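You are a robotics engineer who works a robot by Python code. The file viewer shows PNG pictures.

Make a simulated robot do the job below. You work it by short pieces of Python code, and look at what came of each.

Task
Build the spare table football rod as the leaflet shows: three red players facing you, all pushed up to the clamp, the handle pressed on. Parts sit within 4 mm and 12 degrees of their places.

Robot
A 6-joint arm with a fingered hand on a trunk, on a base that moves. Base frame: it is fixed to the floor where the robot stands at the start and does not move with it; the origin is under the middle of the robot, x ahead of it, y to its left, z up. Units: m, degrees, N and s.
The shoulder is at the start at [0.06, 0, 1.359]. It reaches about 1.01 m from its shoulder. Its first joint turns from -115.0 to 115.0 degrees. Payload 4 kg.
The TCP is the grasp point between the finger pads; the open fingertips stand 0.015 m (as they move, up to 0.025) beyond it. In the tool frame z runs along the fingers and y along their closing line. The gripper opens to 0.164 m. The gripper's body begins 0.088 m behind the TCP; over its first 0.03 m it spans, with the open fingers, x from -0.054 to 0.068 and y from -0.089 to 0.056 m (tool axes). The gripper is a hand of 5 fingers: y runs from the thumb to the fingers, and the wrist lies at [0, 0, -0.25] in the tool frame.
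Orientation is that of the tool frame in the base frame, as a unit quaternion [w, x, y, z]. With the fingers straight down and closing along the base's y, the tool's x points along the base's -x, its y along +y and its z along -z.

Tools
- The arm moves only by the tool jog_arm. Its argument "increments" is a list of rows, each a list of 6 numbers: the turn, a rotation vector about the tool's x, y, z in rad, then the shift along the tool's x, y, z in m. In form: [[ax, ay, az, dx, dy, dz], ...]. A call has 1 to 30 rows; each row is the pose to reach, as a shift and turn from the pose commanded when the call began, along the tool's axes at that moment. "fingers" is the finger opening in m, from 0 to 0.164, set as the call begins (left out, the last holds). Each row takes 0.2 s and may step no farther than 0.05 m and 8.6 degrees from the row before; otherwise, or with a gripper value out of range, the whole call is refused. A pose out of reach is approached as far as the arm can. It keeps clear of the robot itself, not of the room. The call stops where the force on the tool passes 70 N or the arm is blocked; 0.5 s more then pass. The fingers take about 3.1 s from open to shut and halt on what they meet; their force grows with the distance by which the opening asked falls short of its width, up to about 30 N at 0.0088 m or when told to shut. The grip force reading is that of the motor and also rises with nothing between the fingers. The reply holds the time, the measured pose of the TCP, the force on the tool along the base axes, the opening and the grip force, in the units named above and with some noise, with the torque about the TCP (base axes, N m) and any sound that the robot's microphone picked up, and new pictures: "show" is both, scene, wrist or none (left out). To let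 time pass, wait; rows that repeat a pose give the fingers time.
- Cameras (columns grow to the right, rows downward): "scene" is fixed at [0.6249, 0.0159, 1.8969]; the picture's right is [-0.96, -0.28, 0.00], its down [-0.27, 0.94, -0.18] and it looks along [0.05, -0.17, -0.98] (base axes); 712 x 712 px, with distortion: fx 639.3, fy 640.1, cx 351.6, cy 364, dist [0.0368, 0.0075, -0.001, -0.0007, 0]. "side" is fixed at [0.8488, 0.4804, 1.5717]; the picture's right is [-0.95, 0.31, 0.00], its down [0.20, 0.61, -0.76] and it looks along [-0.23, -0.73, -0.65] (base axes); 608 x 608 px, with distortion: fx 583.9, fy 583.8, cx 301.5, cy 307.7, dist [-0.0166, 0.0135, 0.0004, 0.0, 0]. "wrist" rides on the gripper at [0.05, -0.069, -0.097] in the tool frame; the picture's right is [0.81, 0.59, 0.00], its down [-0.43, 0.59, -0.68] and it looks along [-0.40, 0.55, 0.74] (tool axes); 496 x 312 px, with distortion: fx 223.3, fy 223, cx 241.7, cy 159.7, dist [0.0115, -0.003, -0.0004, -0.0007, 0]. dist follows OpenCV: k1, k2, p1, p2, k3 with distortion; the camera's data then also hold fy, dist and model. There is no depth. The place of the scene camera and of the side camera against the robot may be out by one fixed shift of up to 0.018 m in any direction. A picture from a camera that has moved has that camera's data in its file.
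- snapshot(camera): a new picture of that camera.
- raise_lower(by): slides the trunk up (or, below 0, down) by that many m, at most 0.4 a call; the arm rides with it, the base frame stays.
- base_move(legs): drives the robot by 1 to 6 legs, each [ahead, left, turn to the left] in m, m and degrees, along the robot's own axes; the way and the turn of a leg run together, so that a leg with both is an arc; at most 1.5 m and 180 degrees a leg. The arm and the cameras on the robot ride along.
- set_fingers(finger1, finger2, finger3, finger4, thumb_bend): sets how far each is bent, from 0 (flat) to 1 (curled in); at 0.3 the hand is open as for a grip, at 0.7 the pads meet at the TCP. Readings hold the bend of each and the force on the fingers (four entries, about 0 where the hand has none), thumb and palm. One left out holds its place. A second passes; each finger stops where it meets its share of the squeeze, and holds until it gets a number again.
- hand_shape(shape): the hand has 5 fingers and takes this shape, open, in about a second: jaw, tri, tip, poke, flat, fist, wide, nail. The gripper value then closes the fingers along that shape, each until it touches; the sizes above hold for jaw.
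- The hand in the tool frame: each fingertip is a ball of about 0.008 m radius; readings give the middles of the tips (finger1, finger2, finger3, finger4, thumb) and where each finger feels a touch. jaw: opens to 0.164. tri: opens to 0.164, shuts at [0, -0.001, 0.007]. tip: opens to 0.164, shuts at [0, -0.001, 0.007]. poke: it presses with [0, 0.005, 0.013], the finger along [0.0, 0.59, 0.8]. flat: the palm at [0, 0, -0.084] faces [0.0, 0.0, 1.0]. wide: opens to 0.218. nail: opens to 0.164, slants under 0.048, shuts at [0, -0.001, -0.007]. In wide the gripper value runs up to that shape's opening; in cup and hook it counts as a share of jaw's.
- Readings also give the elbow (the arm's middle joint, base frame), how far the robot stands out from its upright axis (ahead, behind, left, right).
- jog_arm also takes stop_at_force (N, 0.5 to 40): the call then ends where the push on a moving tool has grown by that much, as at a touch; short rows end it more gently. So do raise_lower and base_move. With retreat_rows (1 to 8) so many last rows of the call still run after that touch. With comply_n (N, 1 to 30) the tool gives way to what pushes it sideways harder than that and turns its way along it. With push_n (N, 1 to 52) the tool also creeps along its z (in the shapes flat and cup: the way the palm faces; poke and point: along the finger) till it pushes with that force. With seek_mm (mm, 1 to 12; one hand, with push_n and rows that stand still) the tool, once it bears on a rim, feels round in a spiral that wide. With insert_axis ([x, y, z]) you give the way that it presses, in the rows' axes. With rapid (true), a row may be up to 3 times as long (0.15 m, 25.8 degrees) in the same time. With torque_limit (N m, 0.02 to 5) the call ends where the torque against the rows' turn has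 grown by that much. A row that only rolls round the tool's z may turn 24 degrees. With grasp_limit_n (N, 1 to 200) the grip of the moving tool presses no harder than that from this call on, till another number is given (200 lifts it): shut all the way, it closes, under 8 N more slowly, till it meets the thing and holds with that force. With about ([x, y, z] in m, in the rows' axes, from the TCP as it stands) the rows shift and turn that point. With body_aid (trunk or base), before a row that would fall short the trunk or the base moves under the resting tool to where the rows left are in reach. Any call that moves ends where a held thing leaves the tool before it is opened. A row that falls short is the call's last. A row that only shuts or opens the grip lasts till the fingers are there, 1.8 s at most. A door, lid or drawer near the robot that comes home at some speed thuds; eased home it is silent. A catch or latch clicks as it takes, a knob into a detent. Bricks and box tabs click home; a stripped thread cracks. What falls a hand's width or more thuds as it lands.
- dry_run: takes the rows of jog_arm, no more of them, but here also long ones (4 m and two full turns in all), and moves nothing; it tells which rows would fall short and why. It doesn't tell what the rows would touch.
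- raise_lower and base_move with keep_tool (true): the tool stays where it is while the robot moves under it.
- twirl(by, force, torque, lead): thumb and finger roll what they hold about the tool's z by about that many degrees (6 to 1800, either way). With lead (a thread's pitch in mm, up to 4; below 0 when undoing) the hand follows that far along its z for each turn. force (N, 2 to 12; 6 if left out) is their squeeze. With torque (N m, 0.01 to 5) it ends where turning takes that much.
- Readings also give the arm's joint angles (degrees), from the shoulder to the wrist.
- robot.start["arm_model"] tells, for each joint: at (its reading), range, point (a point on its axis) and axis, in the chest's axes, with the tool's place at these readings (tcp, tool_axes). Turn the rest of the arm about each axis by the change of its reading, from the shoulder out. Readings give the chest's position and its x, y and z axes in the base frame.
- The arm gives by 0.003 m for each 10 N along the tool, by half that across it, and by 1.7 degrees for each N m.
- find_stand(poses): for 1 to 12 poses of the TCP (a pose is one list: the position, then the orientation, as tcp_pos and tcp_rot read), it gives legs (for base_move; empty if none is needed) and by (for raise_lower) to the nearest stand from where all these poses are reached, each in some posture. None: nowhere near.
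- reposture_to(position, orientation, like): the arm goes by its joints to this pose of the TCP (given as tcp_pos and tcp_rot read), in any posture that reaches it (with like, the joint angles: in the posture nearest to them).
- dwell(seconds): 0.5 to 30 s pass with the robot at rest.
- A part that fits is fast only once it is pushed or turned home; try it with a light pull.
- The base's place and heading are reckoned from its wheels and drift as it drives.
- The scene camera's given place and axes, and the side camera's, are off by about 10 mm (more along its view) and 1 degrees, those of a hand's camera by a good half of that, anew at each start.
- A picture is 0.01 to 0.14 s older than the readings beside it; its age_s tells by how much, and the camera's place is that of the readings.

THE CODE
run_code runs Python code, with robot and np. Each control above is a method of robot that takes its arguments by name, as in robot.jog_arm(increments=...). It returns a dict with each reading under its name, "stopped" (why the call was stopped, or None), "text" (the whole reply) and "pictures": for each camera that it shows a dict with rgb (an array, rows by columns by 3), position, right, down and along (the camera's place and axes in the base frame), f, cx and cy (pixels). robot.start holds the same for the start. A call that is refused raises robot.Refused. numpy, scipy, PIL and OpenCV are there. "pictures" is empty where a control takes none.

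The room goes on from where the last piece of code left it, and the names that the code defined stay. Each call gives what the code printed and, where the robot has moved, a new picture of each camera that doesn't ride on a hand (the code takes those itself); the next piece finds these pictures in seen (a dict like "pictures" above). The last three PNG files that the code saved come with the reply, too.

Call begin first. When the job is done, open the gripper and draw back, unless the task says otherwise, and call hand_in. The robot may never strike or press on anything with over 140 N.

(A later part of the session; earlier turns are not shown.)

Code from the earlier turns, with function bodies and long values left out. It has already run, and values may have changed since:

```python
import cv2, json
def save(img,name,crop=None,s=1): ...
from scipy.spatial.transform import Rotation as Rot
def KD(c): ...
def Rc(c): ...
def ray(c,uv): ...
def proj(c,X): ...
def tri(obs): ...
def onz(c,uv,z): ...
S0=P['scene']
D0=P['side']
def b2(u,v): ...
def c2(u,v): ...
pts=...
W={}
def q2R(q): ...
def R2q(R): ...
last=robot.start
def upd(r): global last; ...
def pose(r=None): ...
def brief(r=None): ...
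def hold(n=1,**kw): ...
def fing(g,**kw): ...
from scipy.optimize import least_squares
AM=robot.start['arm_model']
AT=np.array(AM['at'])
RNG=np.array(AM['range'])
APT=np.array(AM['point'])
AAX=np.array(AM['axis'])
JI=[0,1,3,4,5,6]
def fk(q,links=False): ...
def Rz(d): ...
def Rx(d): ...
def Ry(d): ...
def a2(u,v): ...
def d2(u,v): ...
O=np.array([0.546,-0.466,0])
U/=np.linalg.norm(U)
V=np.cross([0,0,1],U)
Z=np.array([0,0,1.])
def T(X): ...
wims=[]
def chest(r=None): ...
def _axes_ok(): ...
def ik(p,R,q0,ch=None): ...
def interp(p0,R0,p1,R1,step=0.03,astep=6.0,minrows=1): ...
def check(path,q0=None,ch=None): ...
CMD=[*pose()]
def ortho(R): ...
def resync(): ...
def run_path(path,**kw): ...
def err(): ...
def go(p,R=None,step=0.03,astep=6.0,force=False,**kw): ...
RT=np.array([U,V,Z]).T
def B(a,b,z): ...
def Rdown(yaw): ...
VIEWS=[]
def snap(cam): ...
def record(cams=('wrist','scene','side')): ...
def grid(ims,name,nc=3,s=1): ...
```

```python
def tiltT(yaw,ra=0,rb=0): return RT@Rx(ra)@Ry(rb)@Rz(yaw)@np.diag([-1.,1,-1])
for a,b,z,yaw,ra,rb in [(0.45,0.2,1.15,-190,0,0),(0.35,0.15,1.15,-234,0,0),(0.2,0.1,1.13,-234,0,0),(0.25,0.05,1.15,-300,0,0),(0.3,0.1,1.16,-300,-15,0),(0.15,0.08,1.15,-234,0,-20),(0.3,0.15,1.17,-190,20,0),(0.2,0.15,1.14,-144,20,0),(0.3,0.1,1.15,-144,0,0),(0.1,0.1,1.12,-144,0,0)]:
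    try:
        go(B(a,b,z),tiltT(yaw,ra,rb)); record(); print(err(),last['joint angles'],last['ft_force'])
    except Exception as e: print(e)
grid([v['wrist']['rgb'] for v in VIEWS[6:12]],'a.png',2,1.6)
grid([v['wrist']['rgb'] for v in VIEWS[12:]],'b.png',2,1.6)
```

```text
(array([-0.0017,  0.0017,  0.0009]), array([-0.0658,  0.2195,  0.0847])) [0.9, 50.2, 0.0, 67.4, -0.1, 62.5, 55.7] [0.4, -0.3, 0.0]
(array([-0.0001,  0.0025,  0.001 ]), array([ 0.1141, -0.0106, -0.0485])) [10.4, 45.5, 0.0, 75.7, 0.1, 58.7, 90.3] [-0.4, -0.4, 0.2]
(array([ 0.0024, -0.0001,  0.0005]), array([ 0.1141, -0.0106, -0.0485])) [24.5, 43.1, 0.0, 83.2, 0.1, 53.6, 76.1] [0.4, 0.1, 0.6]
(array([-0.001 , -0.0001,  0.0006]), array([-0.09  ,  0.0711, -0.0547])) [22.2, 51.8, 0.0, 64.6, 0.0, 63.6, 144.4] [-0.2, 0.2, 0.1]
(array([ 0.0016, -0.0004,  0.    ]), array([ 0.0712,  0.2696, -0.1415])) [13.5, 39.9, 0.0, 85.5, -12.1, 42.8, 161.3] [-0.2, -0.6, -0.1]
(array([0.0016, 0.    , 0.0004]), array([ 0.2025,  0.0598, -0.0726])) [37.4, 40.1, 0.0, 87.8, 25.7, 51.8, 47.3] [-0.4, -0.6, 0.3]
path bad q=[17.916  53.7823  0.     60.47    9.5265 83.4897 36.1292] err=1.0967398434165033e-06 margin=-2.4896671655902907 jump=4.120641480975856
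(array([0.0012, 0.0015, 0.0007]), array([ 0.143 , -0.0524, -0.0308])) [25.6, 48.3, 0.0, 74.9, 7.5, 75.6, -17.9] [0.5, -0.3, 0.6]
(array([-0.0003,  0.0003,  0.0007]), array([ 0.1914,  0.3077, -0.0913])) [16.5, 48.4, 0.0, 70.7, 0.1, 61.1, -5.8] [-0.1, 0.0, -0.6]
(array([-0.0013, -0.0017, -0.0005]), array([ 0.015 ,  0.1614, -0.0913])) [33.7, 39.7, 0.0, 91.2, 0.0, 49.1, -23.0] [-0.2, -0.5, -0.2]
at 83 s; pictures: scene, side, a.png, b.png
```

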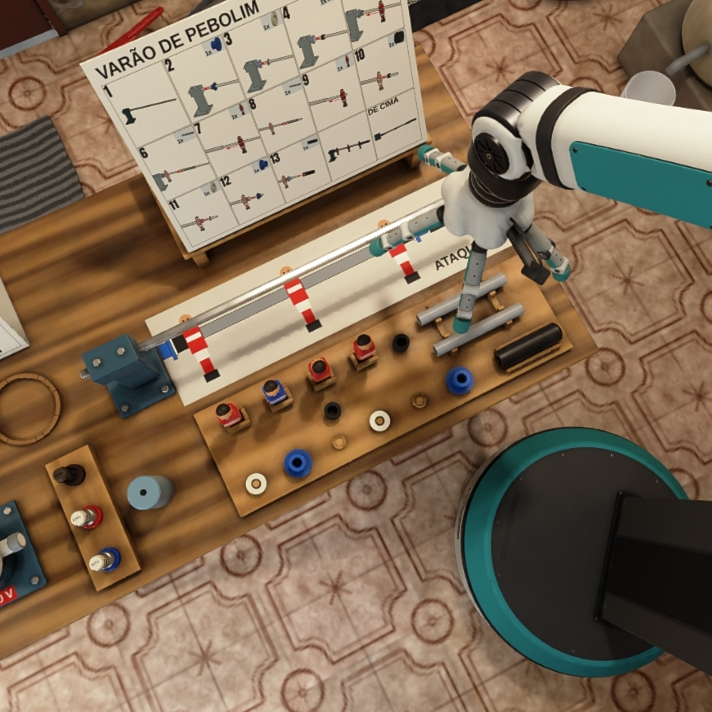

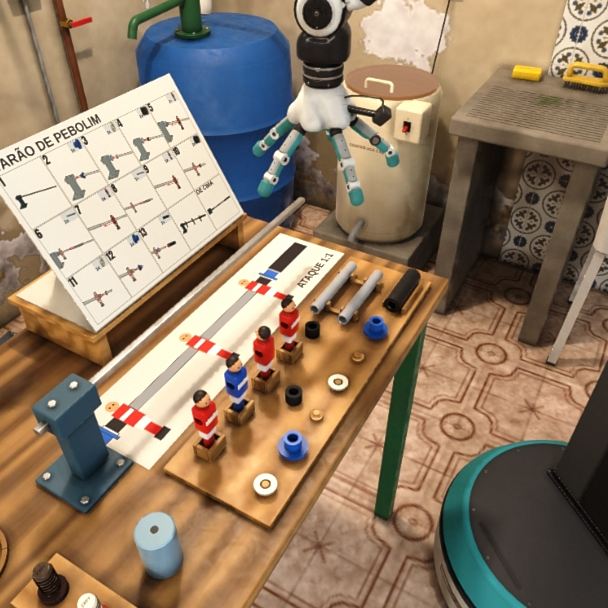

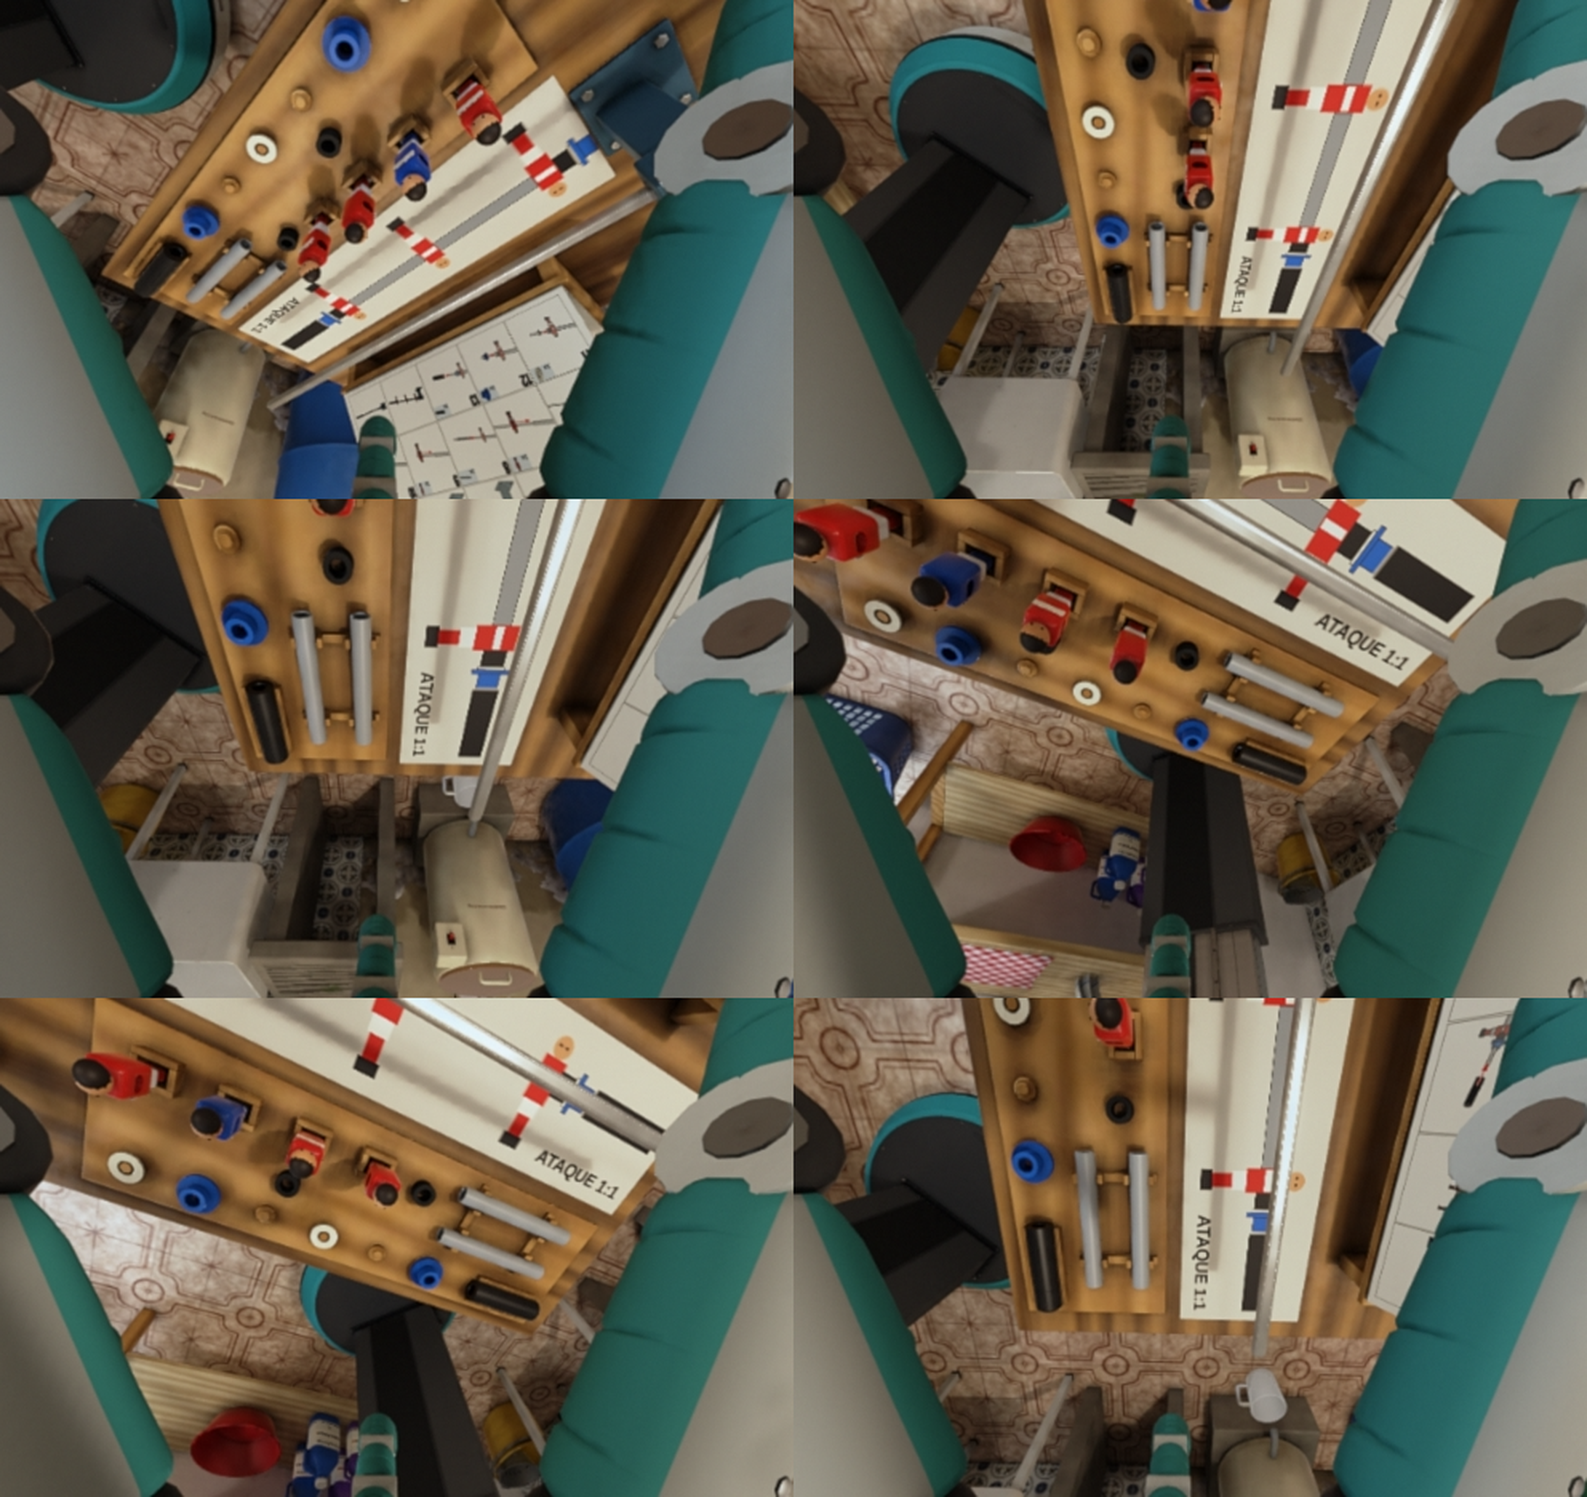

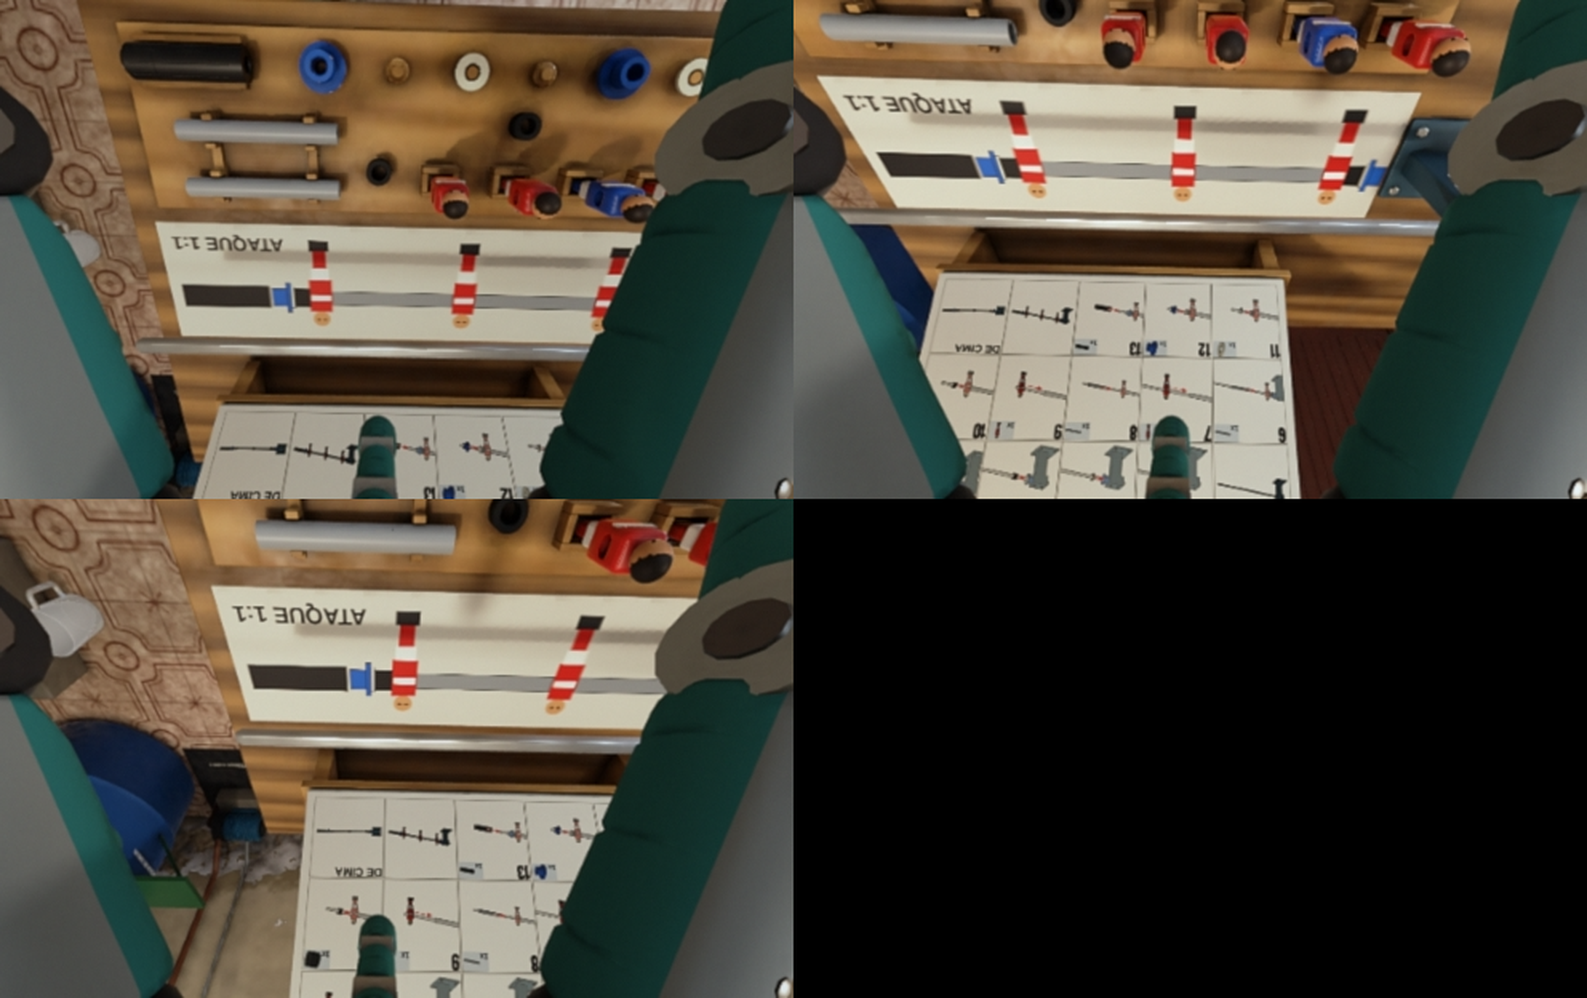

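```python
def mkcam(c,pos,R):
    d=dict(c);d['position']=np.array(pos);d['right'],d['down'],d['along']=R[:,0],R[:,1],R[:,2];return d
# nominal hand-eye
hs=[(v['R'].T@(v['wrist']['position']-v['p']),v['R'].T@Rc(v['wrist'])) for v in VIEWS]
print(np.array([h[0] for h in hs]).mean(0),np.array([h[0] for h in hs]).std(0))
HE0=(np.array([h[0] for h in hs]).mean(0),Rot.from_matrix([h[1] for h in hs]).mean().as_matrix())
print(HE0[1].T, np.degrees([np.linalg.norm(Rot.from_matrix(h[1]@HE0[1].T).as_rotvec()) for h in hs]))
CAL={'he':HE0,'scene':(S0['position'],ortho(Rc(S0))),'side':(D0['position'],ortho(Rc(D0)))}
def wcam(v): return mkcam(v['wrist'],v['p']+v['R']@CAL['he'][0],v['R']@CAL['he'][1])
def fcam(c,name): return mkcam(c,*CAL[name])
def fproj(c,X):
    Y=(np.asarray(X)-c['position'])@Rc(c);x=Y[...,0]/Y[...,2];y=Y[...,1]/Y[...,2]
    k1,k2,p1,p2,k3=c['dist'];r2=x*x+y*y;s=1+k1*r2+k2*r2*r2
    xd=x*s+2*p1*x*y+p2*(r2+2*x*x);yd=y*s+p1*(r2+2*y*y)+2*p2*x*y
    out=np.stack([c['f']*xd+c['cx'],c['fy']*yd+c['cy']],-1)
    out[Y[...,2]<=0.005]=-1e4
    return out
def rect(c,X,e1,e2,h1,h2,res,img=None):
    s1=np.arange(-h1,h1+1)*res;s2=np.arange(-h2,h2+1)*res
    G=X+s1[None,:,None]*e1+s2[:,None,None]*e2
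    uv=fproj(c,G).astype(np.float32)
    return cv2.remap(c['rgb'] if img is None else img,uv[...,0],uv[...,1],cv2.INTER_CUBIC if img is None else cv2.INTER_NEAREST)
wm=np.ones((312,496),np.uint8)
cv2.fillPoly(wm,[np.array([(0,50),(36,85),(34,130),(110,290),(122,312),(0,312)]),np.array([(496,0),(440,0),(408,85),(410,125),(335,280),(335,312),(496,312)]),np.array([(220,255),(252,255),(252,312),(220,312)])],0)
# sheet view from scene
im=rect(S0,B(0.26,0,0.888),-U,V,700,200,0.0005)
im2=rect(wcam(VIEWS[13]),B(0.26,0,0.888),-U,V,700,200,0.0005)
im3=rect(wcam(VIEWS[10]),B(0.26,0,0.888),-U,V,700,200,0.0005)
save(np.vstack([im,im2,im3]),'a.png')
```

```text
[ 0.0508 -0.069  -0.0973] [0.0006 0.001  0.0008]
[[ 0.8088  0.5881 -0.0004]
 [-0.4326  0.5945 -0.6778]
 [-0.3984  0.5484  0.7352]] [0.1498 0.0771 0.0965 0.1131 0.094  0.0492 0.1215 0.0725 0.0751 0.0902 0.0923 0.0758 0.1307 0.0811 0.0802]
at 83 s; pictures: a.png
```

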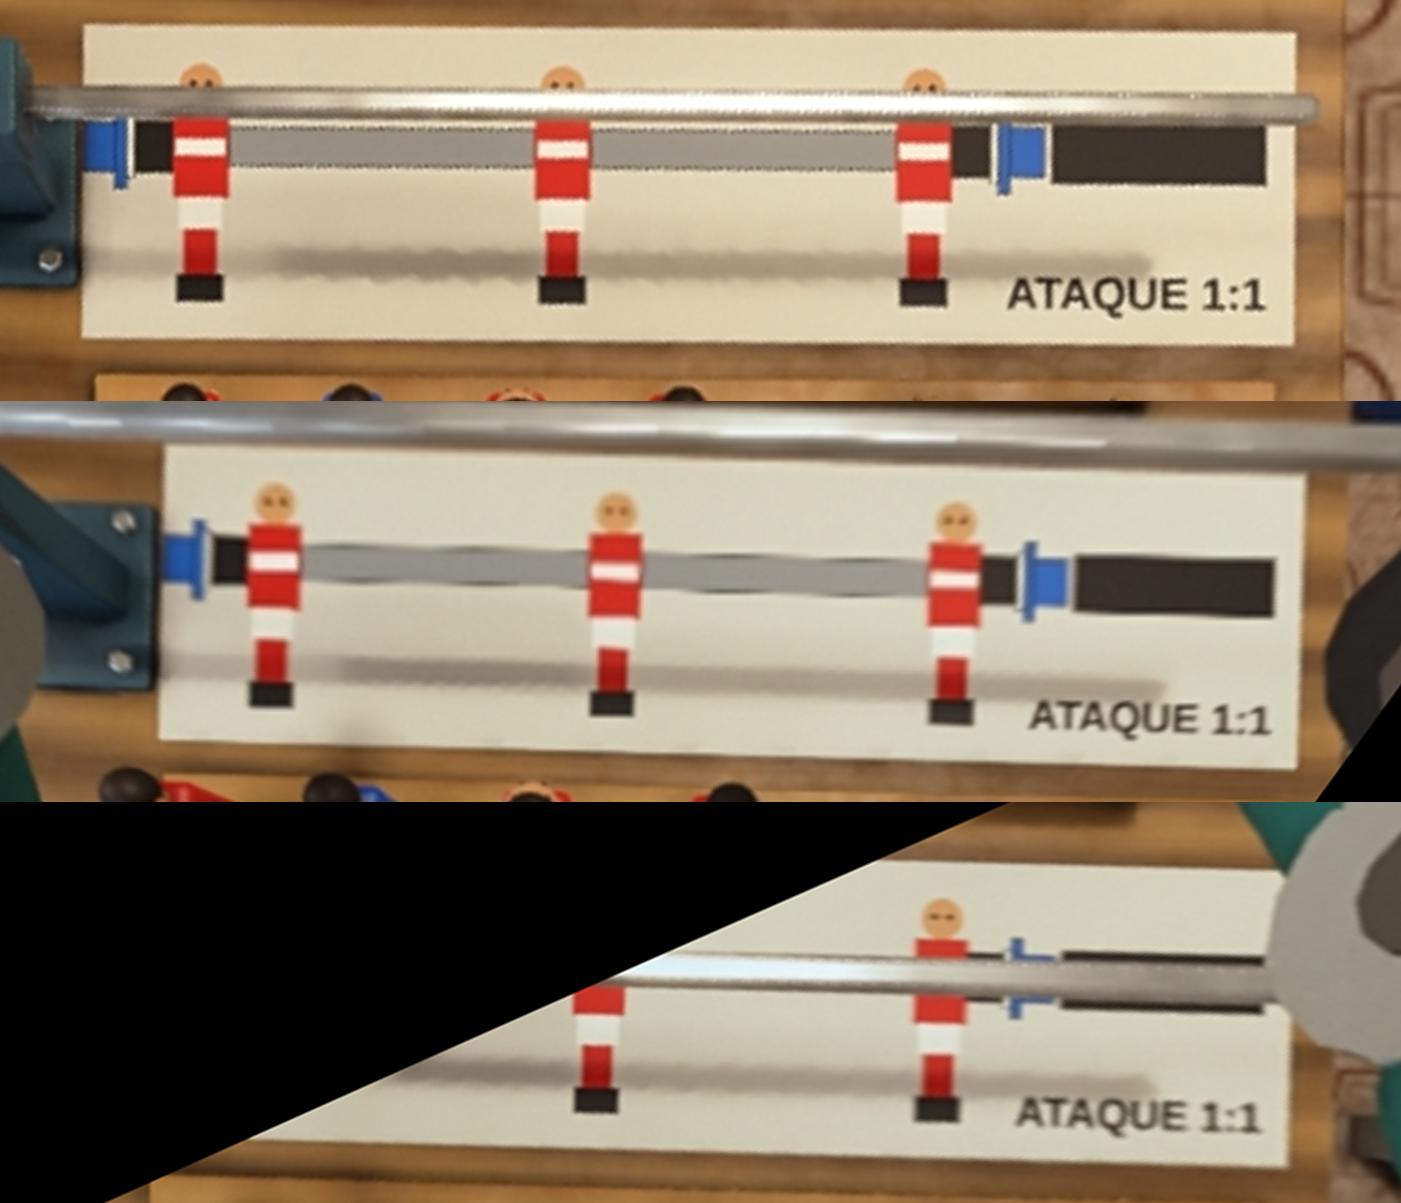

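```python
LM=[]
def addlm(name,X,e1,e2,h):
    LM.append(dict(name=name,X=np.array(X),uv=fproj(S0,np.array([X]))[0],e1=e1,e2=e2,h=h))
for n,(px,py,h) in dict(f1=(200,288,36),f2=(562,290,36),f3=(923,292,36),s1=(201,205,44),s2=(562,205,44),s3=(923,207,44),t1=(1050,294,44),t2=(1140,294,44),t3=(1232,294,44),c1=(95,330,22),c2=(1285,334,30),c3=(1290,38,24),c4=(90,30,24),hc=(1256,180,36),bu=(1025,178,44),st1=(201,155,36),st2=(562,157,36),st3=(923,158,36)).items():
    addlm(n,B(0.26,0,0.888)-(px-700)*0.0005*U+(py-200)*0.0005*V,-U,V,h*0.0005)
for n,uv in dict(w1=(589,1000),w2=(959,813)).items(): addlm(n,onz(S0,b2(*uv),0.907),-U,V,0.02)
eL=np.array([0,0.132,-0.226]);eL=RT@eL/np.linalg.norm(eL);nL=np.cross(U,eL);pL=B(0.2,-0.118,0.964)
for i,uv in enumerate([(415,820),(620,725),(820,635),(525,890),(700,805),(870,715),(960,692),(1060,620),(1160,580),(1240,545),(1250,425),(385,705),(685,578),(810,510),(1095,390),(1240,320),(510,515),(732,415),(942,320),(1160,220),(560,750),(765,662),(965,572),(515,400),(735,305),(945,205),(235,465)]):
    o,d=ray(S0,a2(*uv));addlm('L%d'%i,o+d*((pL-o)@nL)/(d@nL),-U,eL,0.018)
def gray(im): 
    im=im.astype(np.float32); return im
def match(lm,c,ref,search,mask=None,res=0.0005,thr=0.75):
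    h=int(lm['h']/res);s=int(search/res)
    n=np.cross(lm['e1'],lm['e2']);d=c['position']-lm['X'];
    if abs(n@d)/np.linalg.norm(d)<0.35: return None
    uv=fproj(c,lm['X'][None])[0];H,Wd=c['rgb'].shape[:2]
    if not(0<uv[0]<Wd and 0<uv[1]<H): return None
    im=rect(c,lm['X'],lm['e1'],lm['e2'],h+s,h+s,res)
    m=cv2.matchTemplate(gray(im),gray(ref),cv2.TM_CCOEFF_NORMED)
    _,mx,_,(x,y)=cv2.minMaxLoc(m)
    if mx<thr or x in(0,2*s) or y in(0,2*s): return None
    dx=0.5*(m[y,x-1]-m[y,x+1])/(m[y,x-1]-2*m[y,x]+m[y,x+1]);dy=0.5*(m[y-1,x]-m[y+1,x])/(m[y-1,x]-2*m[y,x]+m[y+1,x])
    X=lm['X']+(x+dx-s)*res*lm['e1']+(y+dy-s)*res*lm['e2']
    mk=np.ones((H,Wd),np.uint8) if mask is None else mask
    if rect(c,X,lm['e1'],lm['e2'],h,h,res,img=mk).min()==0: return None
    return fproj(c,X[None])[0],mx
def refpatch(lm,res=0.0005):
    c=fcam(S0,'scene');o,d=ray(c,lm['uv']);n=np.cross(lm['e1'],lm['e2'])
    X=o+d*((lm['X']-o)@n)/(d@n);h=int(lm['h']/res)
    return rect(c,X,lm['e1'],lm['e2'],h,h,res)
def gather(search,thr):
    obs=[]
    for j,lm in enumerate(LM):
        ref=refpatch(lm);obs.append(('scene',j,lm['uv'],1))
        m=match(lm,fcam(D0,'side'),ref,search,thr=thr)
        if m: obs.append(('side',j,*m))
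        for i,v in enumerate(VIEWS):
            m=match(lm,wcam(v),ref,search,wm,thr=thr)
            if m: obs.append((i,j,*m))
    return obs
def dpose(P0,x): return (P0[0]+x[:3],Rot.from_rotvec(x[3:6]).as_matrix()@P0[1])
NOM=dict(CAL)
def bundle(obs,fs=1.0,src='tcp',pv=None):
    nv=len(VIEWS);nl=len(LM)
    x0=np.r_[np.zeros(18),np.array([l['X'] for l in LM]).ravel(),np.zeros(6*nv if pv else 0)]
    for k,n in enumerate(['he','scene','side']):
        x0[6*k:6*k+3]=CAL[n][0]-NOM[n][0];x0[6*k+3:6*k+6]=Rot.from_matrix(CAL[n][1]@NOM[n][1].T).as_rotvec()
    Xi=x0[18:18+3*nl].copy()
    by={}
    for o in obs: by.setdefault(o[0],[]).append(o)
    by={k:(np.array([o[1] for o in v]),np.array([o[2] for o in v])) for k,v in by.items()}
    def f(x,raw=False):
        C={n:dpose(NOM[n],x[6*k:6*k+6]) for k,n in enumerate(['he','scene','side'])}
        X=x[18:18+3*nl].reshape(-1,3);out={}
        for k,(js,uv) in by.items():
            if k=='scene': c=mkcam(S0,*C[k])
            elif k=='side': c=mkcam(D0,*C[k])
            else:
                v=VIEWS[k];p,R=v['p'],v['R']
                if src=='cam': R=ortho(Rc(v['wrist']))@HE0[1].T;p=v['wrist']['position']-R@HE0[0]
                if pv: p,R=dpose((p,R),x[18+3*nl+6*k:][:6])
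                c=mkcam(v['wrist'],p+R@C['he'][0],R@C['he'][1])
            out[k]=fproj(c,X[js])-uv
        if raw: return out,C,X
        pr=[x[:18]/np.tile([.02]*3+[.03]*3,3)*0.3,(x[18:18+3*nl]-Xi)*1.0]
        if pv: pr.append(x[18+3*nl:]/np.tile([pv[0]]*3+[np.radians(pv[1])]*3,nv)*0.25)
        return np.concatenate([o.ravel() for o in out.values()]+pr)
    s=least_squares(f,x0,loss='soft_l1' if fs>=1 else 'cauchy',f_scale=fs,x_scale=0.01,max_nfev=40)
    return s.x,*f(s.x,True)
def apply(C,X):
    CAL.update(C)
    for l,x in zip(LM,X): l['X']=x.copy()
for search,thr,fs in [(0.045,0.8,2),(0.012,0.8,1),(0.005,0.85,0.5)]:
    obs=gather(search,thr);x,out,C,X=bundle(obs,fs);apply(C,X)
    e=np.linalg.norm(np.vstack(list(out.values())),axis=1);print(len(obs),np.median(e),np.percentile(e,90),x[:18].reshape(3,6))
for l in LM: print(l['name'],T(l['X']))
```

```text
359 0.2691141917575772 0.5757400557709418 [[ 0.0052 -0.0005  0.0043  0.0032 -0.0017 -0.0072]
 [-0.0136 -0.0073 -0.013  -0.0015  0.0009 -0.0115]
 [-0.0084  0.0148 -0.0037 -0.0012 -0.0051  0.0029]]
377 0.23074998320821366 0.5238923458849418 [[ 0.0049 -0.      0.0042  0.0045 -0.0012 -0.0077]
 [-0.0151 -0.0056 -0.0136 -0.0031 -0.0009 -0.0116]
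 [-0.0076  0.0131 -0.0045 -0.0007 -0.0038  0.003 ]]
369 0.21958895359075592 0.5393609122523215 [[ 0.005   0.0001  0.0045  0.0046 -0.0013 -0.0078]
 [-0.0151 -0.006  -0.0139 -0.0026 -0.0009 -0.0114]
 [-0.0075  0.0131 -0.0049 -0.0007 -0.0036  0.0031]]
f1 [0.4935 0.0402 0.8515]
f2 [0.3084 0.0432 0.8512]
f3 [0.1239 0.0463 0.8514]
s1 [ 0.4924 -0.0023  0.8516]
s2 [ 0.3079 -0.0003  0.8511]
s3 [0.1234 0.003  0.8516]
t1 [0.0588 0.048  0.8514]
t2 [0.0129 0.0486 0.8516]
t3 [-0.0347  0.0489  0.851 ]
c1 [0.5473 0.0611 0.8515]
c2 [-0.0616  0.0698  0.851 ]
c3 [-0.0657 -0.0818  0.8516]
c4 [ 0.5481 -0.092   0.8519]
hc [-0.0475 -0.0097  0.8508]
bu [ 0.0709 -0.0116  0.8513]
st1 [ 0.4921 -0.0278  0.8515]
st2 [ 0.3077 -0.0248  0.8514]
st3 [ 0.1231 -0.022   0.8517]
w1 [0.5038 0.2303 0.8719]
w2 [0.2887 0.2347 0.8718]
L0 [ 0.4154 -0.1715  1.0096]
L1 [ 0.3338 -0.1704  1.0093]
L2 [ 0.253  -0.1688  1.0085]
L3 [ 0.3926 -0.1484  0.9699]
L4 [ 0.3195 -0.1477  0.9714]
L5 [ 0.2463 -0.1489  0.9748]
L6 [ 0.2103 -0.1446  0.968 ]
L7 [ 0.1646 -0.1488  0.9767]
L8 [ 0.1225 -0.1467  0.9744]
L9 [ 0.0881 -0.1454  0.9737]
L10 [ 0.074  -0.1672  1.0118]
L11 [ 0.4047 -0.1935  1.0487]
L12 [ 0.2908 -0.1902  1.0453]
L13 [ 0.2403 -0.1913  1.0484]
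L14 [ 0.1283 -0.1873  1.045 ]
L15 [ 0.0697 -0.1866  1.0459]
L16 [ 0.3368 -0.2143  1.0856]
L17 [ 0.254  -0.2129  1.0853]
L18 [ 0.1743 -0.2116  1.0851]
L19 [ 0.0906 -0.2098  1.0851]
L20 [ 0.3575 -0.171   1.0105]
L21 [ 0.2757 -0.1688  1.0081]
L22 [ 0.194  -0.1669  1.0073]
L23 [ 0.3191 -0.2309  1.1152]
L24 [ 0.24   -0.2289  1.1144]
L25 [ 0.1621 -0.2283  1.1156]
L26 [ 0.4089 -0.241   1.1299]
at 83 s; pictures: none, as the robot has not moved
```

```python
for src,pv in [('tcp',None),('cam',None),('cam',(0.0007,0.1)),('tcp',(0.0007,0.1))]:
    x,out,C,X=bundle(obs,0.4,src,pv)
    e=np.linalg.norm(np.vstack([v for k,v in out.items() if k not in('scene','side')]),axis=1);print(src,pv,np.median(e),np.percentile(e,90),'z',X[:18,2].mean());print(x[:18].reshape(3,6))
    if pv: print(x[18+3*len(LM):].reshape(-1,6)*[1e3,1e3,1e3,57.3,57.3,57.3])
print([ (v['wrist']['position']-v['p']-v['R']@HE0[0]).round(4).tolist() for v in VIEWS])
```

```text
tcp None 0.2694412335535603 0.5880488753785019 z 0.8513383872376081
[[ 0.005   0.0001  0.0047  0.0045 -0.0013 -0.0079]
 [-0.015  -0.0062 -0.014  -0.0024 -0.0008 -0.0113]
 [-0.0075  0.0131 -0.0051 -0.0007 -0.0036  0.0031]]
cam None 0.36982371507905265 0.9420056659799988 z 0.8516371430415355
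[[ 0.004  -0.0012  0.003   0.0046  0.0004 -0.0117]
 [-0.0154 -0.0037 -0.0124 -0.0045 -0.0008 -0.009 ]
 [-0.0092  0.0146 -0.0024  0.0001 -0.004   0.0058]]
cam (0.0007, 0.1) 0.05154644014288301 0.1263284025803972 z 0.8509253495719733
[[ 0.0048 -0.0003  0.005   0.0044 -0.0014 -0.0093]
 [-0.0137 -0.0055 -0.0144 -0.003   0.0003 -0.0109]
 [-0.0078  0.0135 -0.0047 -0.0004 -0.0034  0.004 ]]
[[-0.3605 -0.0302  0.0519  0.0052  0.0138 -0.0021]
 [-0.2862  0.8884 -0.0173  0.0586  0.0287  0.0534]
 [-0.428  -0.3491 -0.0068 -0.0172  0.0104 -0.0461]
 [ 0.2303  0.1553 -0.138   0.0642 -0.0258 -0.0142]
 [ 0.1575 -0.1257 -0.0354  0.0557  0.0166 -0.0076]
 [ 0.0257  0.2673 -0.2584  0.0492  0.0088  0.012 ]
 [ 0.3759 -0.693  -0.1285 -0.0841 -0.0428  0.0118]
 [ 0.3562  1.4188  0.237   0.0125 -0.0192  0.0311]
 [-0.3492  0.0981  0.3756 -0.0393  0.0602 -0.0393]
 [-0.12    0.2068 -0.3583  0.0576 -0.0209  0.0015]
 [ 0.2638  0.1617 -0.0054  0.0264 -0.0423  0.0507]
 [ 0.3901 -0.114  -0.1016  0.0033 -0.0432  0.0109]
 [-0.4104 -0.7476  0.1533 -0.0534  0.0583  0.0084]
 [-0.5076 -0.3545 -0.3192 -0.0186  0.0699 -0.015 ]
 [ 1.1215 -0.035   1.2793 -0.0688 -0.1015 -0.0179]]
tcp (0.0007, 0.1) 0.05266892228120686 0.1275097825546905 z 0.8529139753702238
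[[ 0.0049  0.0001  0.0027  0.0053 -0.0011 -0.0085]
 [-0.0131 -0.0061 -0.0124 -0.0025  0.0007 -0.0114]
 [-0.0072  0.013  -0.0027  0.     -0.0031  0.0035]]
[[-0.1565 -0.114   0.6071 -0.0135 -0.0608  0.0091]
 [-0.377  -0.5424 -0.0867 -0.0397  0.0363  0.0686]
 [-0.194   0.111  -0.0238  0.0578  0.0343  0.0002]
 [-0.1977  0.065   0.1566 -0.0065  0.027   0.0111]
 [ 0.615  -0.5494 -0.3498  0.0099  0.0447  0.035 ]
 [-0.2445 -0.0492  0.4395 -0.0134 -0.0265  0.0217]
 [ 0.2831  0.0158  0.0548 -0.0278 -0.0837 -0.0165]
 [-0.2023 -0.4299  0.053  -0.0544  0.0081 -0.0041]
 [-0.3024  0.0634  0.0352 -0.0144  0.0334 -0.0168]
 [ 0.3794  0.5349  0.2128  0.131  -0.0397 -0.0075]
 [ 0.1637 -0.126  -0.5307 -0.0288 -0.0227  0.0116]
 [-0.4715  0.2032 -0.0059  0.0271  0.0488 -0.008 ]
 [-0.2753 -0.0035 -0.189   0.0308  0.0078 -0.0647]
 [ 0.8071  0.1531 -0.2195 -0.0078  0.0003 -0.0567]
 [ 0.7     0.6958 -0.0668  0.0089 -0.0508  0.0248]]
[[-0.0003, 0.0004, 0.0008], [0.0001, -0.0024, -0.0003], [0.0003, 0.0005, 0.0004], [-0.0006, -0.0004, 0.0008], [0.0005, -0.0001, -0.0005], [-0.0008, -0.0005, 0.0014], [-0.0002, 0.0006, 0.0007], [-0.0008, -0.0022, -0.0004], [-0.0003, -0.0, -0.001], [0.001, -0.0, 0.0006], [0.0, -0.0002, -0.0008], [-0.0014, 0.0002, -0.0002], [0.0004, 0.001, -0.0008], [0.0015, 0.0009, 0.0003], [-0.0005, 0.0007, -0.0012]]
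at 83 s; pictures: none, as the robot has not moved
```

```python
x,out,C,X=bundle(obs,0.3,'tcp',(0.0005,0.05));apply(C,X)
print(x[:18].reshape(3,6),X[:18,2].mean())
pvs=x[18+3*len(LM):].reshape(-1,6)
for v,d in zip(VIEWS,pvs):
    v['p0'],v['R0']=v['p'],v['R'];v['p'],v['R']=dpose((v['p'],v['R']),d)
SC=fcam(S0,'scene');SD=fcam(D0,'side')
for k,(a,b) in pts.items():
    X,e=tri([(SC,b2(*a)),(SD,c2(*b))]);W[k]=X
LX={l['name']:l['X'] for l in LM}
d=LX['f1']-LX['f3'];print(np.degrees(np.arctan2(d[1],d[0])));d2_=W['rodback']-W['rodtip'];print(np.degrees(np.arctan2(d2_[1],d2_[0])),d2_);d3=LX['w1']-LX['w2'];print(np.degrees(np.arctan2(d3[1],d3[0])))
U=d2_*[1,1,0];U/=np.linalg.norm(U);V=np.cross(Z,U);O=W['rodtip']*[1,1,0];RT=np.array([U,V,Z]).T
for k in W: print(k,T(W[k]))
ZT=np.mean([l['X'][2] for l in LM[:18]])
im2=rect(wcam(VIEWS[13]),B(0.50,0,ZT),-U,V,400,320,0.00025)
im3=rect(wcam(VIEWS[14]),B(0.06,0,ZT),-U,V,400,320,0.00025)
im=np.hstack([im2,im3]).copy()
for i in range(0,im.shape[1],40): im[:10,i]=255;im[-10:,i]=255
save(im,'a.png')
```

```text
[[ 0.0047  0.      0.0031  0.0054 -0.0008 -0.0091]
 [-0.0132 -0.0064 -0.013  -0.0022  0.0007 -0.0108]
 [-0.0076  0.0127 -0.003   0.0004 -0.0031  0.0041]] 0.8525205254490459
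42.483368026263825
42.38800670508273 [0.4875 0.445  0.0084]
42.28110141557387
rodtip [0.     0.     0.9813]
rodback [ 0.66   -0.      0.9896]
bolt1 [0.6301 0.0002 1.0089]
bolt2 [0.5941 0.0003 1.0089]
bb1 [0.6592 0.0375 0.8608]
bb2 [0.5896 0.0373 0.8614]
w1 [0.5213 0.2396 0.8721]
w2 [0.3061 0.2402 0.873 ]
bush1 [0.4492 0.2409 0.8936]
bush2 [0.1628 0.2401 0.8943]
peg1 [0.3775 0.2401 0.8688]
peg2 [0.2334 0.2395 0.8684]
bump1 [0.3648 0.1923 0.882 ]
bump2 [0.2167 0.1427 0.8795]
p1 [0.506  0.1319 0.9754]
pb [0.4315 0.1329 0.976 ]
p2 [0.3563 0.1372 0.9749]
p3 [0.2816 0.1329 0.9786]
t1a [0.1757 0.125  0.8817]
t2a [0.175  0.1814 0.8809]
ha [0.0936 0.2416 0.8793]
sheetA [0.5745 0.0751 0.8528]
sheetB [-0.0445  0.0748  0.8547]
sheetC [-0.0453 -0.0837  0.8527]
trayA [0.5659 0.0978 0.8601]
trayB [0.5642 0.2735 0.8586]
cyl [0.6666 0.1802 0.9256]
tablecorner [-0.0696  0.297   0.8521]
at 83 s; pictures: a.png
```

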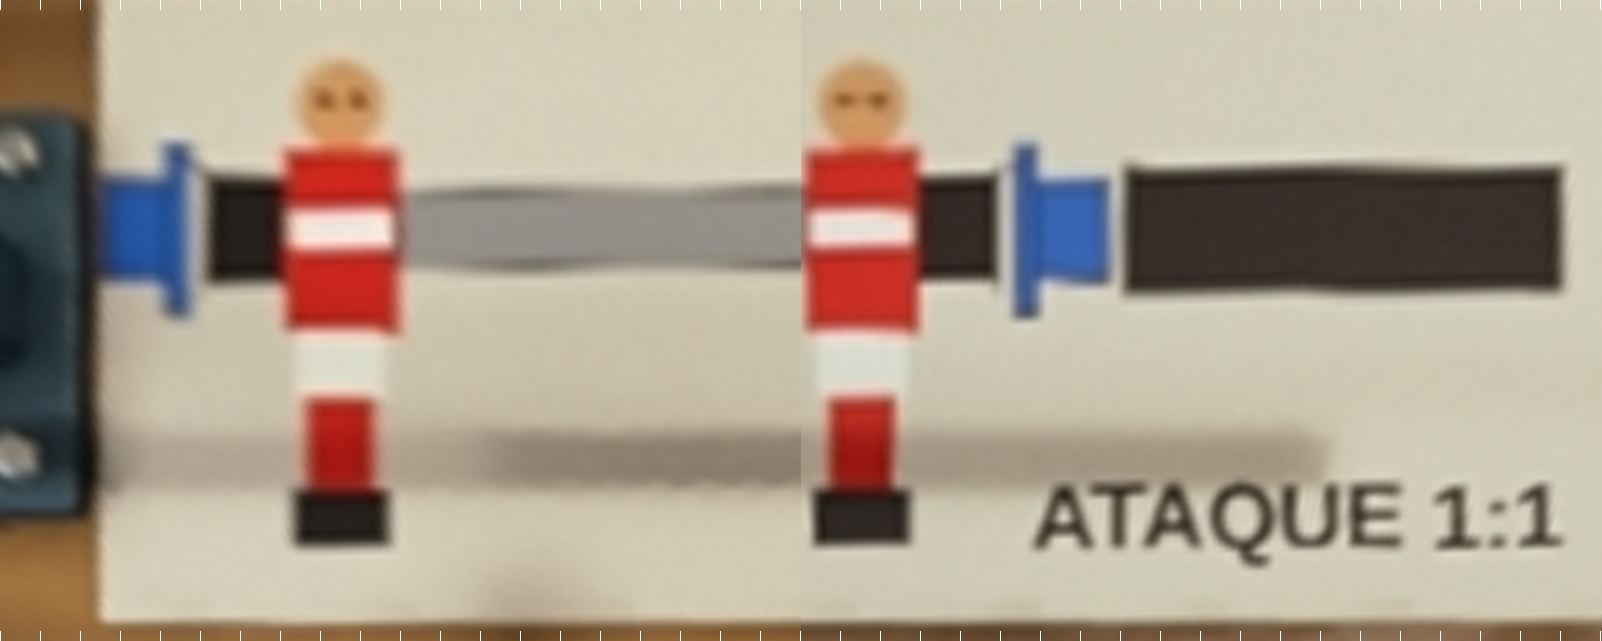

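```python
def strip(c,a,b,z,h1,h2,res):
    X=B(a,b,z);d=X-c['position'];d=d-U*(d@U);d/=np.linalg.norm(d);e2=np.cross(U,d)
    if e2@(V-Z*0.9)<0: e2=-e2
    return rect(c,X,-U,e2,h1,h2,res),e2
cams=[('sc',SC),('sd',SD)]+[(str(i),wcam(VIEWS[i])) for i in [0,3,6,7,8,11,12,14]]
ims=[]
for n,c in cams:
    im,e2=strip(c,0.03,0,0.9825,250,75,0.0002);im=im.copy()
    im[75,::4]=(255,0,0);im[::4,400]=(255,0,0);im[75-32,::8]=(0,255,0);im[75+32,::8]=(0,255,0)
    cv2.putText(im,n+' %.2f %.2f'%(e2@V,e2@Z),(3,14),0,0.5,(255,255,0));ims.append(im)
grid(ims,'a.png',2,1.5)
ims=[]
for n,c in [('sc',SC),('sd',SD)]+[(str(i),wcam(VIEWS[i])) for i in [0,1,2,4,5,6,13]]:
    im,e2=strip(c,0.3,0,0.9825,780,45,0.0004);im=im.copy()
    im[45,::4]=(255,0,0);im[45-16,::8]=(0,255,0);im[45+16,::8]=(0,255,0)
    cv2.putText(im,n+' %.2f %.2f'%(e2@V,e2@Z),(3,14),0,0.5,(255,255,0));ims.append(im)
grid(ims,'b.png',1,1)
```

```text
at 83 s; pictures: a.png, b.png
```

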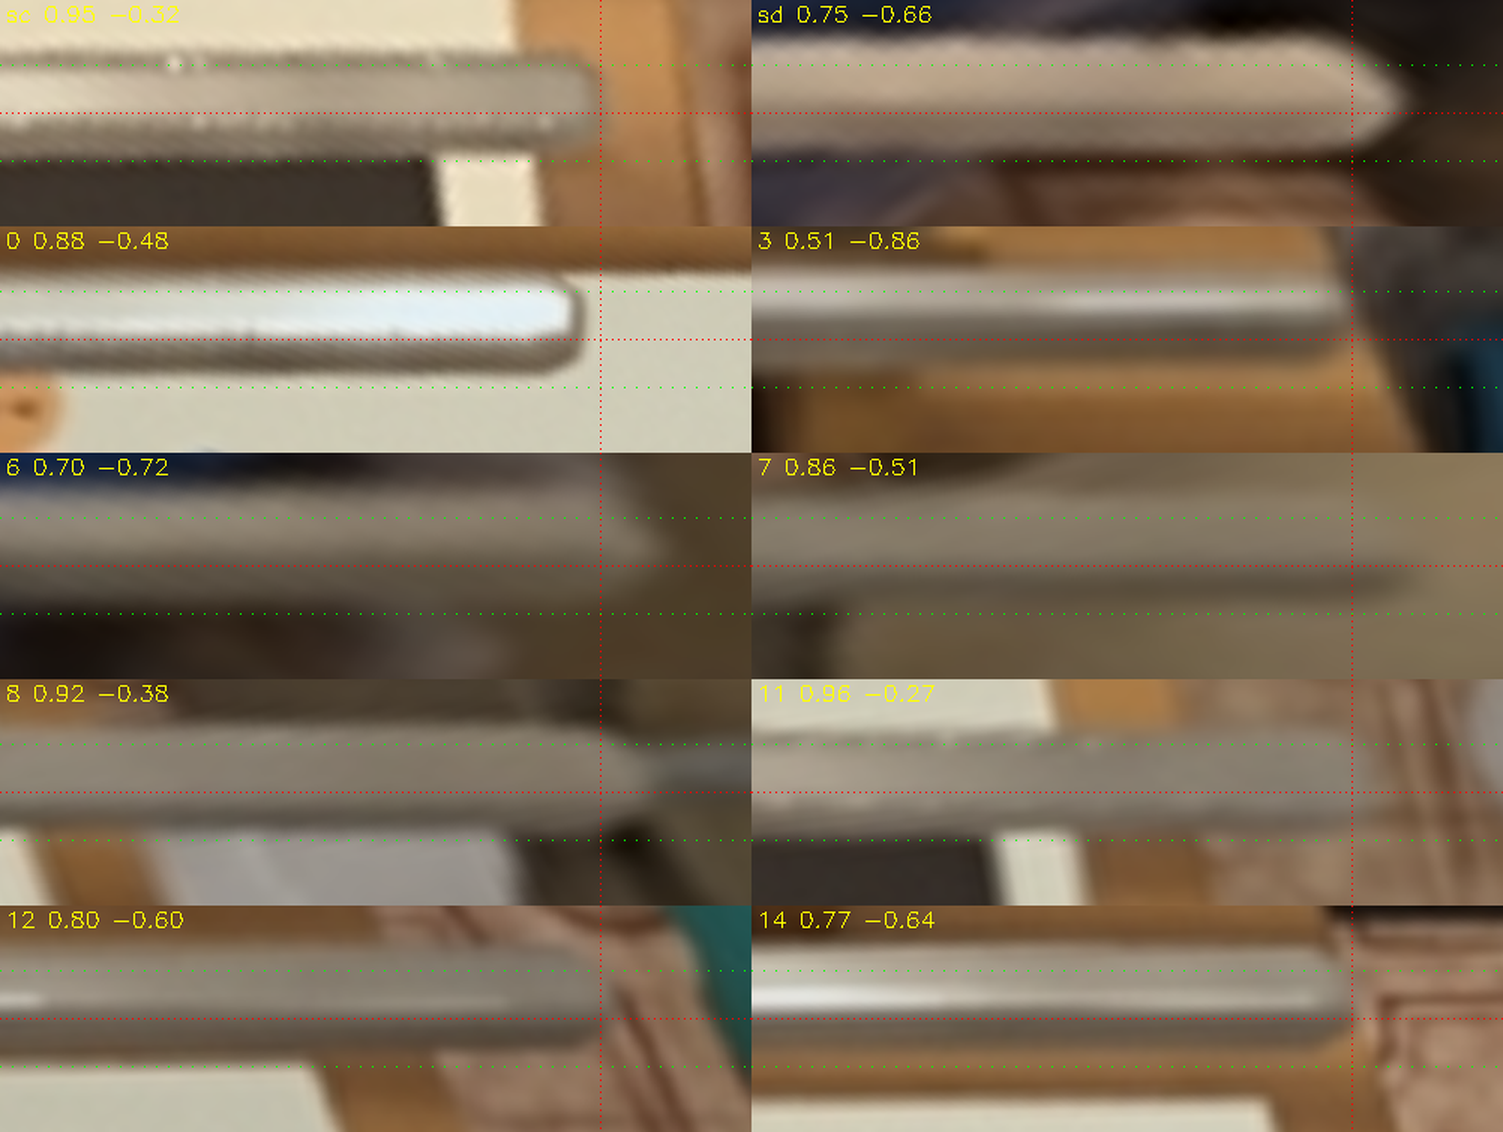

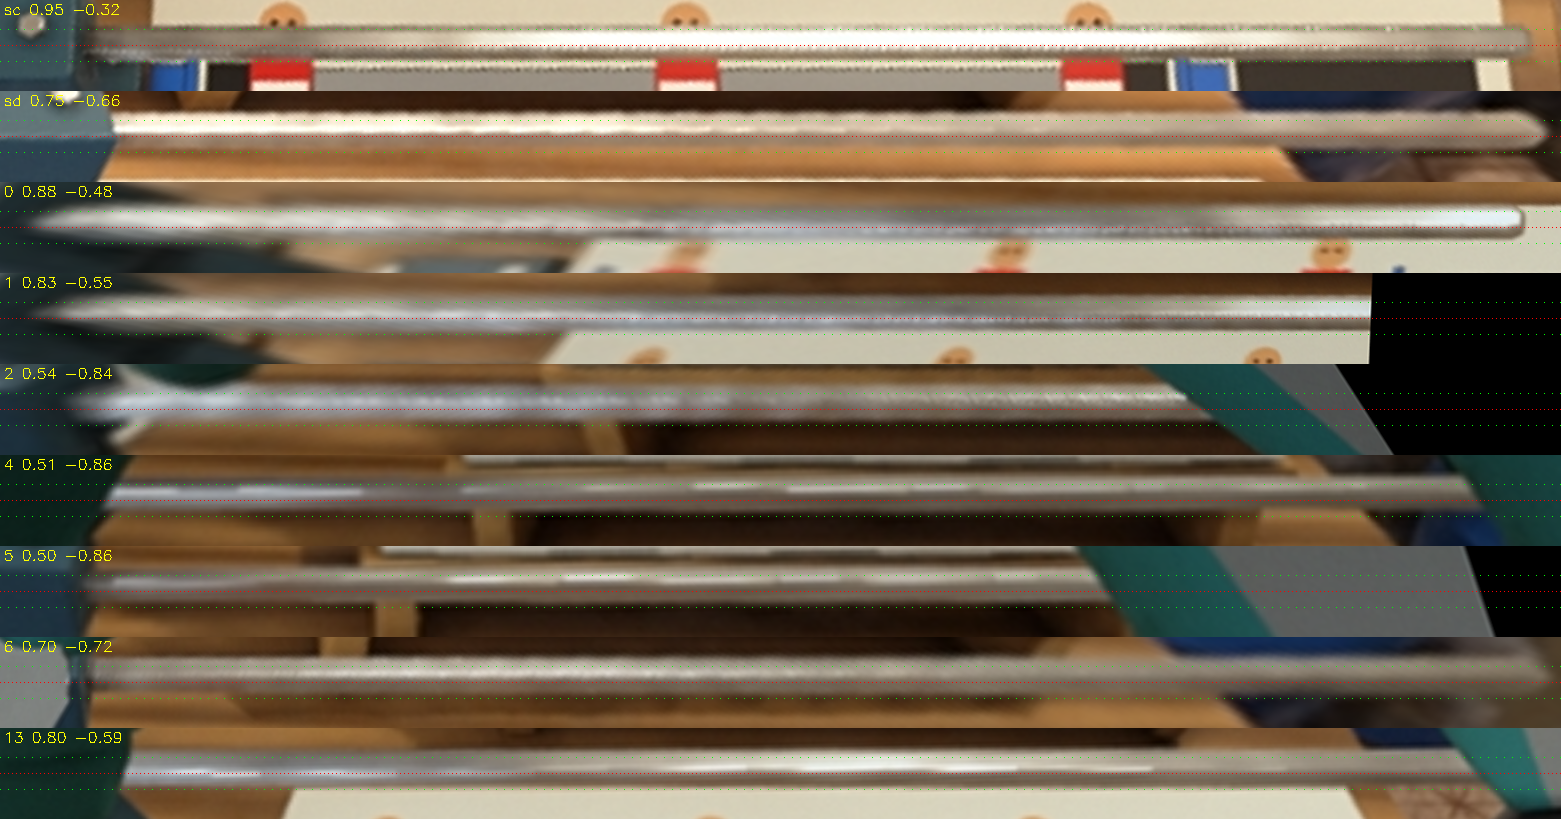

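```python
O=O+0.0015*U-0.0007*V;ZR=0.9858
def circ(cn,ax,r,n=48):
    ax=np.array(ax,float);ax/=np.linalg.norm(ax);e1=np.cross(ax,[0.3,0.5,0.81]);e1/=np.linalg.norm(e1);e2=np.cross(ax,e1)
    t=np.linspace(0,2*np.pi,n,endpoint=False);return cn+r*(np.cos(t)[:,None]*e1+np.sin(t)[:,None]*e2)
def look(c,X,half=0.035,N=260,ptsl=(),label=None,gain=1.0):
    d=X-c['position'];L=np.linalg.norm(d);d/=L
    e1=np.cross(d,Z)
    e1=e1/np.linalg.norm(e1) if np.linalg.norm(e1)>0.05 else -U
    e1=e1-d*(e1@d);e1/=np.linalg.norm(e1)
    e2=np.cross(d,e1);res=half/(N//2)
    im=rect(c,X,e1,e2,N//2,N//2,res)
    im=(255*(im/255.)**(1/gain)).astype(np.uint8)
    for k,ps in enumerate(ptsl):
        q=np.atleast_2d(ps)-c['position'];q=q*(L/(q@d))[:,None]
        for u_,v_ in zip(q@e1/res+N//2,q@e2/res+N//2):
            cv2.circle(im,(int(round(u_)),int(round(v_))),1,[(0,255,0),(255,0,255),(255,255,0),(0,255,255)][k%4],-1)
    if label: cv2.putText(im,label,(3,14),0,0.5,(255,255,255))
    return im
ZY=0.8605
def m_bush(a,b,z0=ZY): return [circ(B(a,b,z0),Z,.022,24),circ(B(a,b,z0+.006),Z,.022,24),circ(B(a,b,z0+.024),Z,.013,24),circ(B(a,b,z0+.024),Z,.008,16)]
def m_bump(a,b,z0=ZY): return [circ(B(a,b,z0),Z,.013,24),circ(B(a,b,z0+.02),Z,.013,24),circ(B(a,b,z0+.02),Z,.008,16)]
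def m_wash(a,b,z1): return [circ(B(a,b,z1-.003),Z,.016,24),circ(B(a,b,z1),Z,.016,24),circ(B(a,b,z1),Z,.008,16)]
CV={'sc':SC,'sd':SD};CV.update({i:wcam(v) for i,v in enumerate(VIEWS)})
ims=[]
for (a,b,z,m),vs in [((0.1613,0.2408,0.88,m_bush(0.1613,0.2408,0.8705)),['sd',1,3,8,9,12]),((0.4477,0.2412,0.88,m_bush(0.4477,0.2412,0.8705)),['sd',2,5,6,9,10]),
   ((0.3046,0.241,0.87,m_wash(0.3046,0.241,0.8735)),['sd',1,4,7,9,12]),((0.2152,0.1434,0.87,m_bump(0.2152,0.1434)),['sd',1,3,8,9,12]),((0.3633,0.193,0.87,m_bump(0.3633,0.193)),['sd',2,4,6,7,12]),((0.232,0.2405,0.865,[circ(B(0.232,0.2405,0.8605),Z,.011,16)]),['sd',1,3,8,9,12])]:
    for k in vs: ims.append(look(CV[k],B(a,b,z),ptsl=m,label=str(k),gain=1.3))
grid(ims,'a.png',6)
```

```text
at 83 s; pictures: a.png
```

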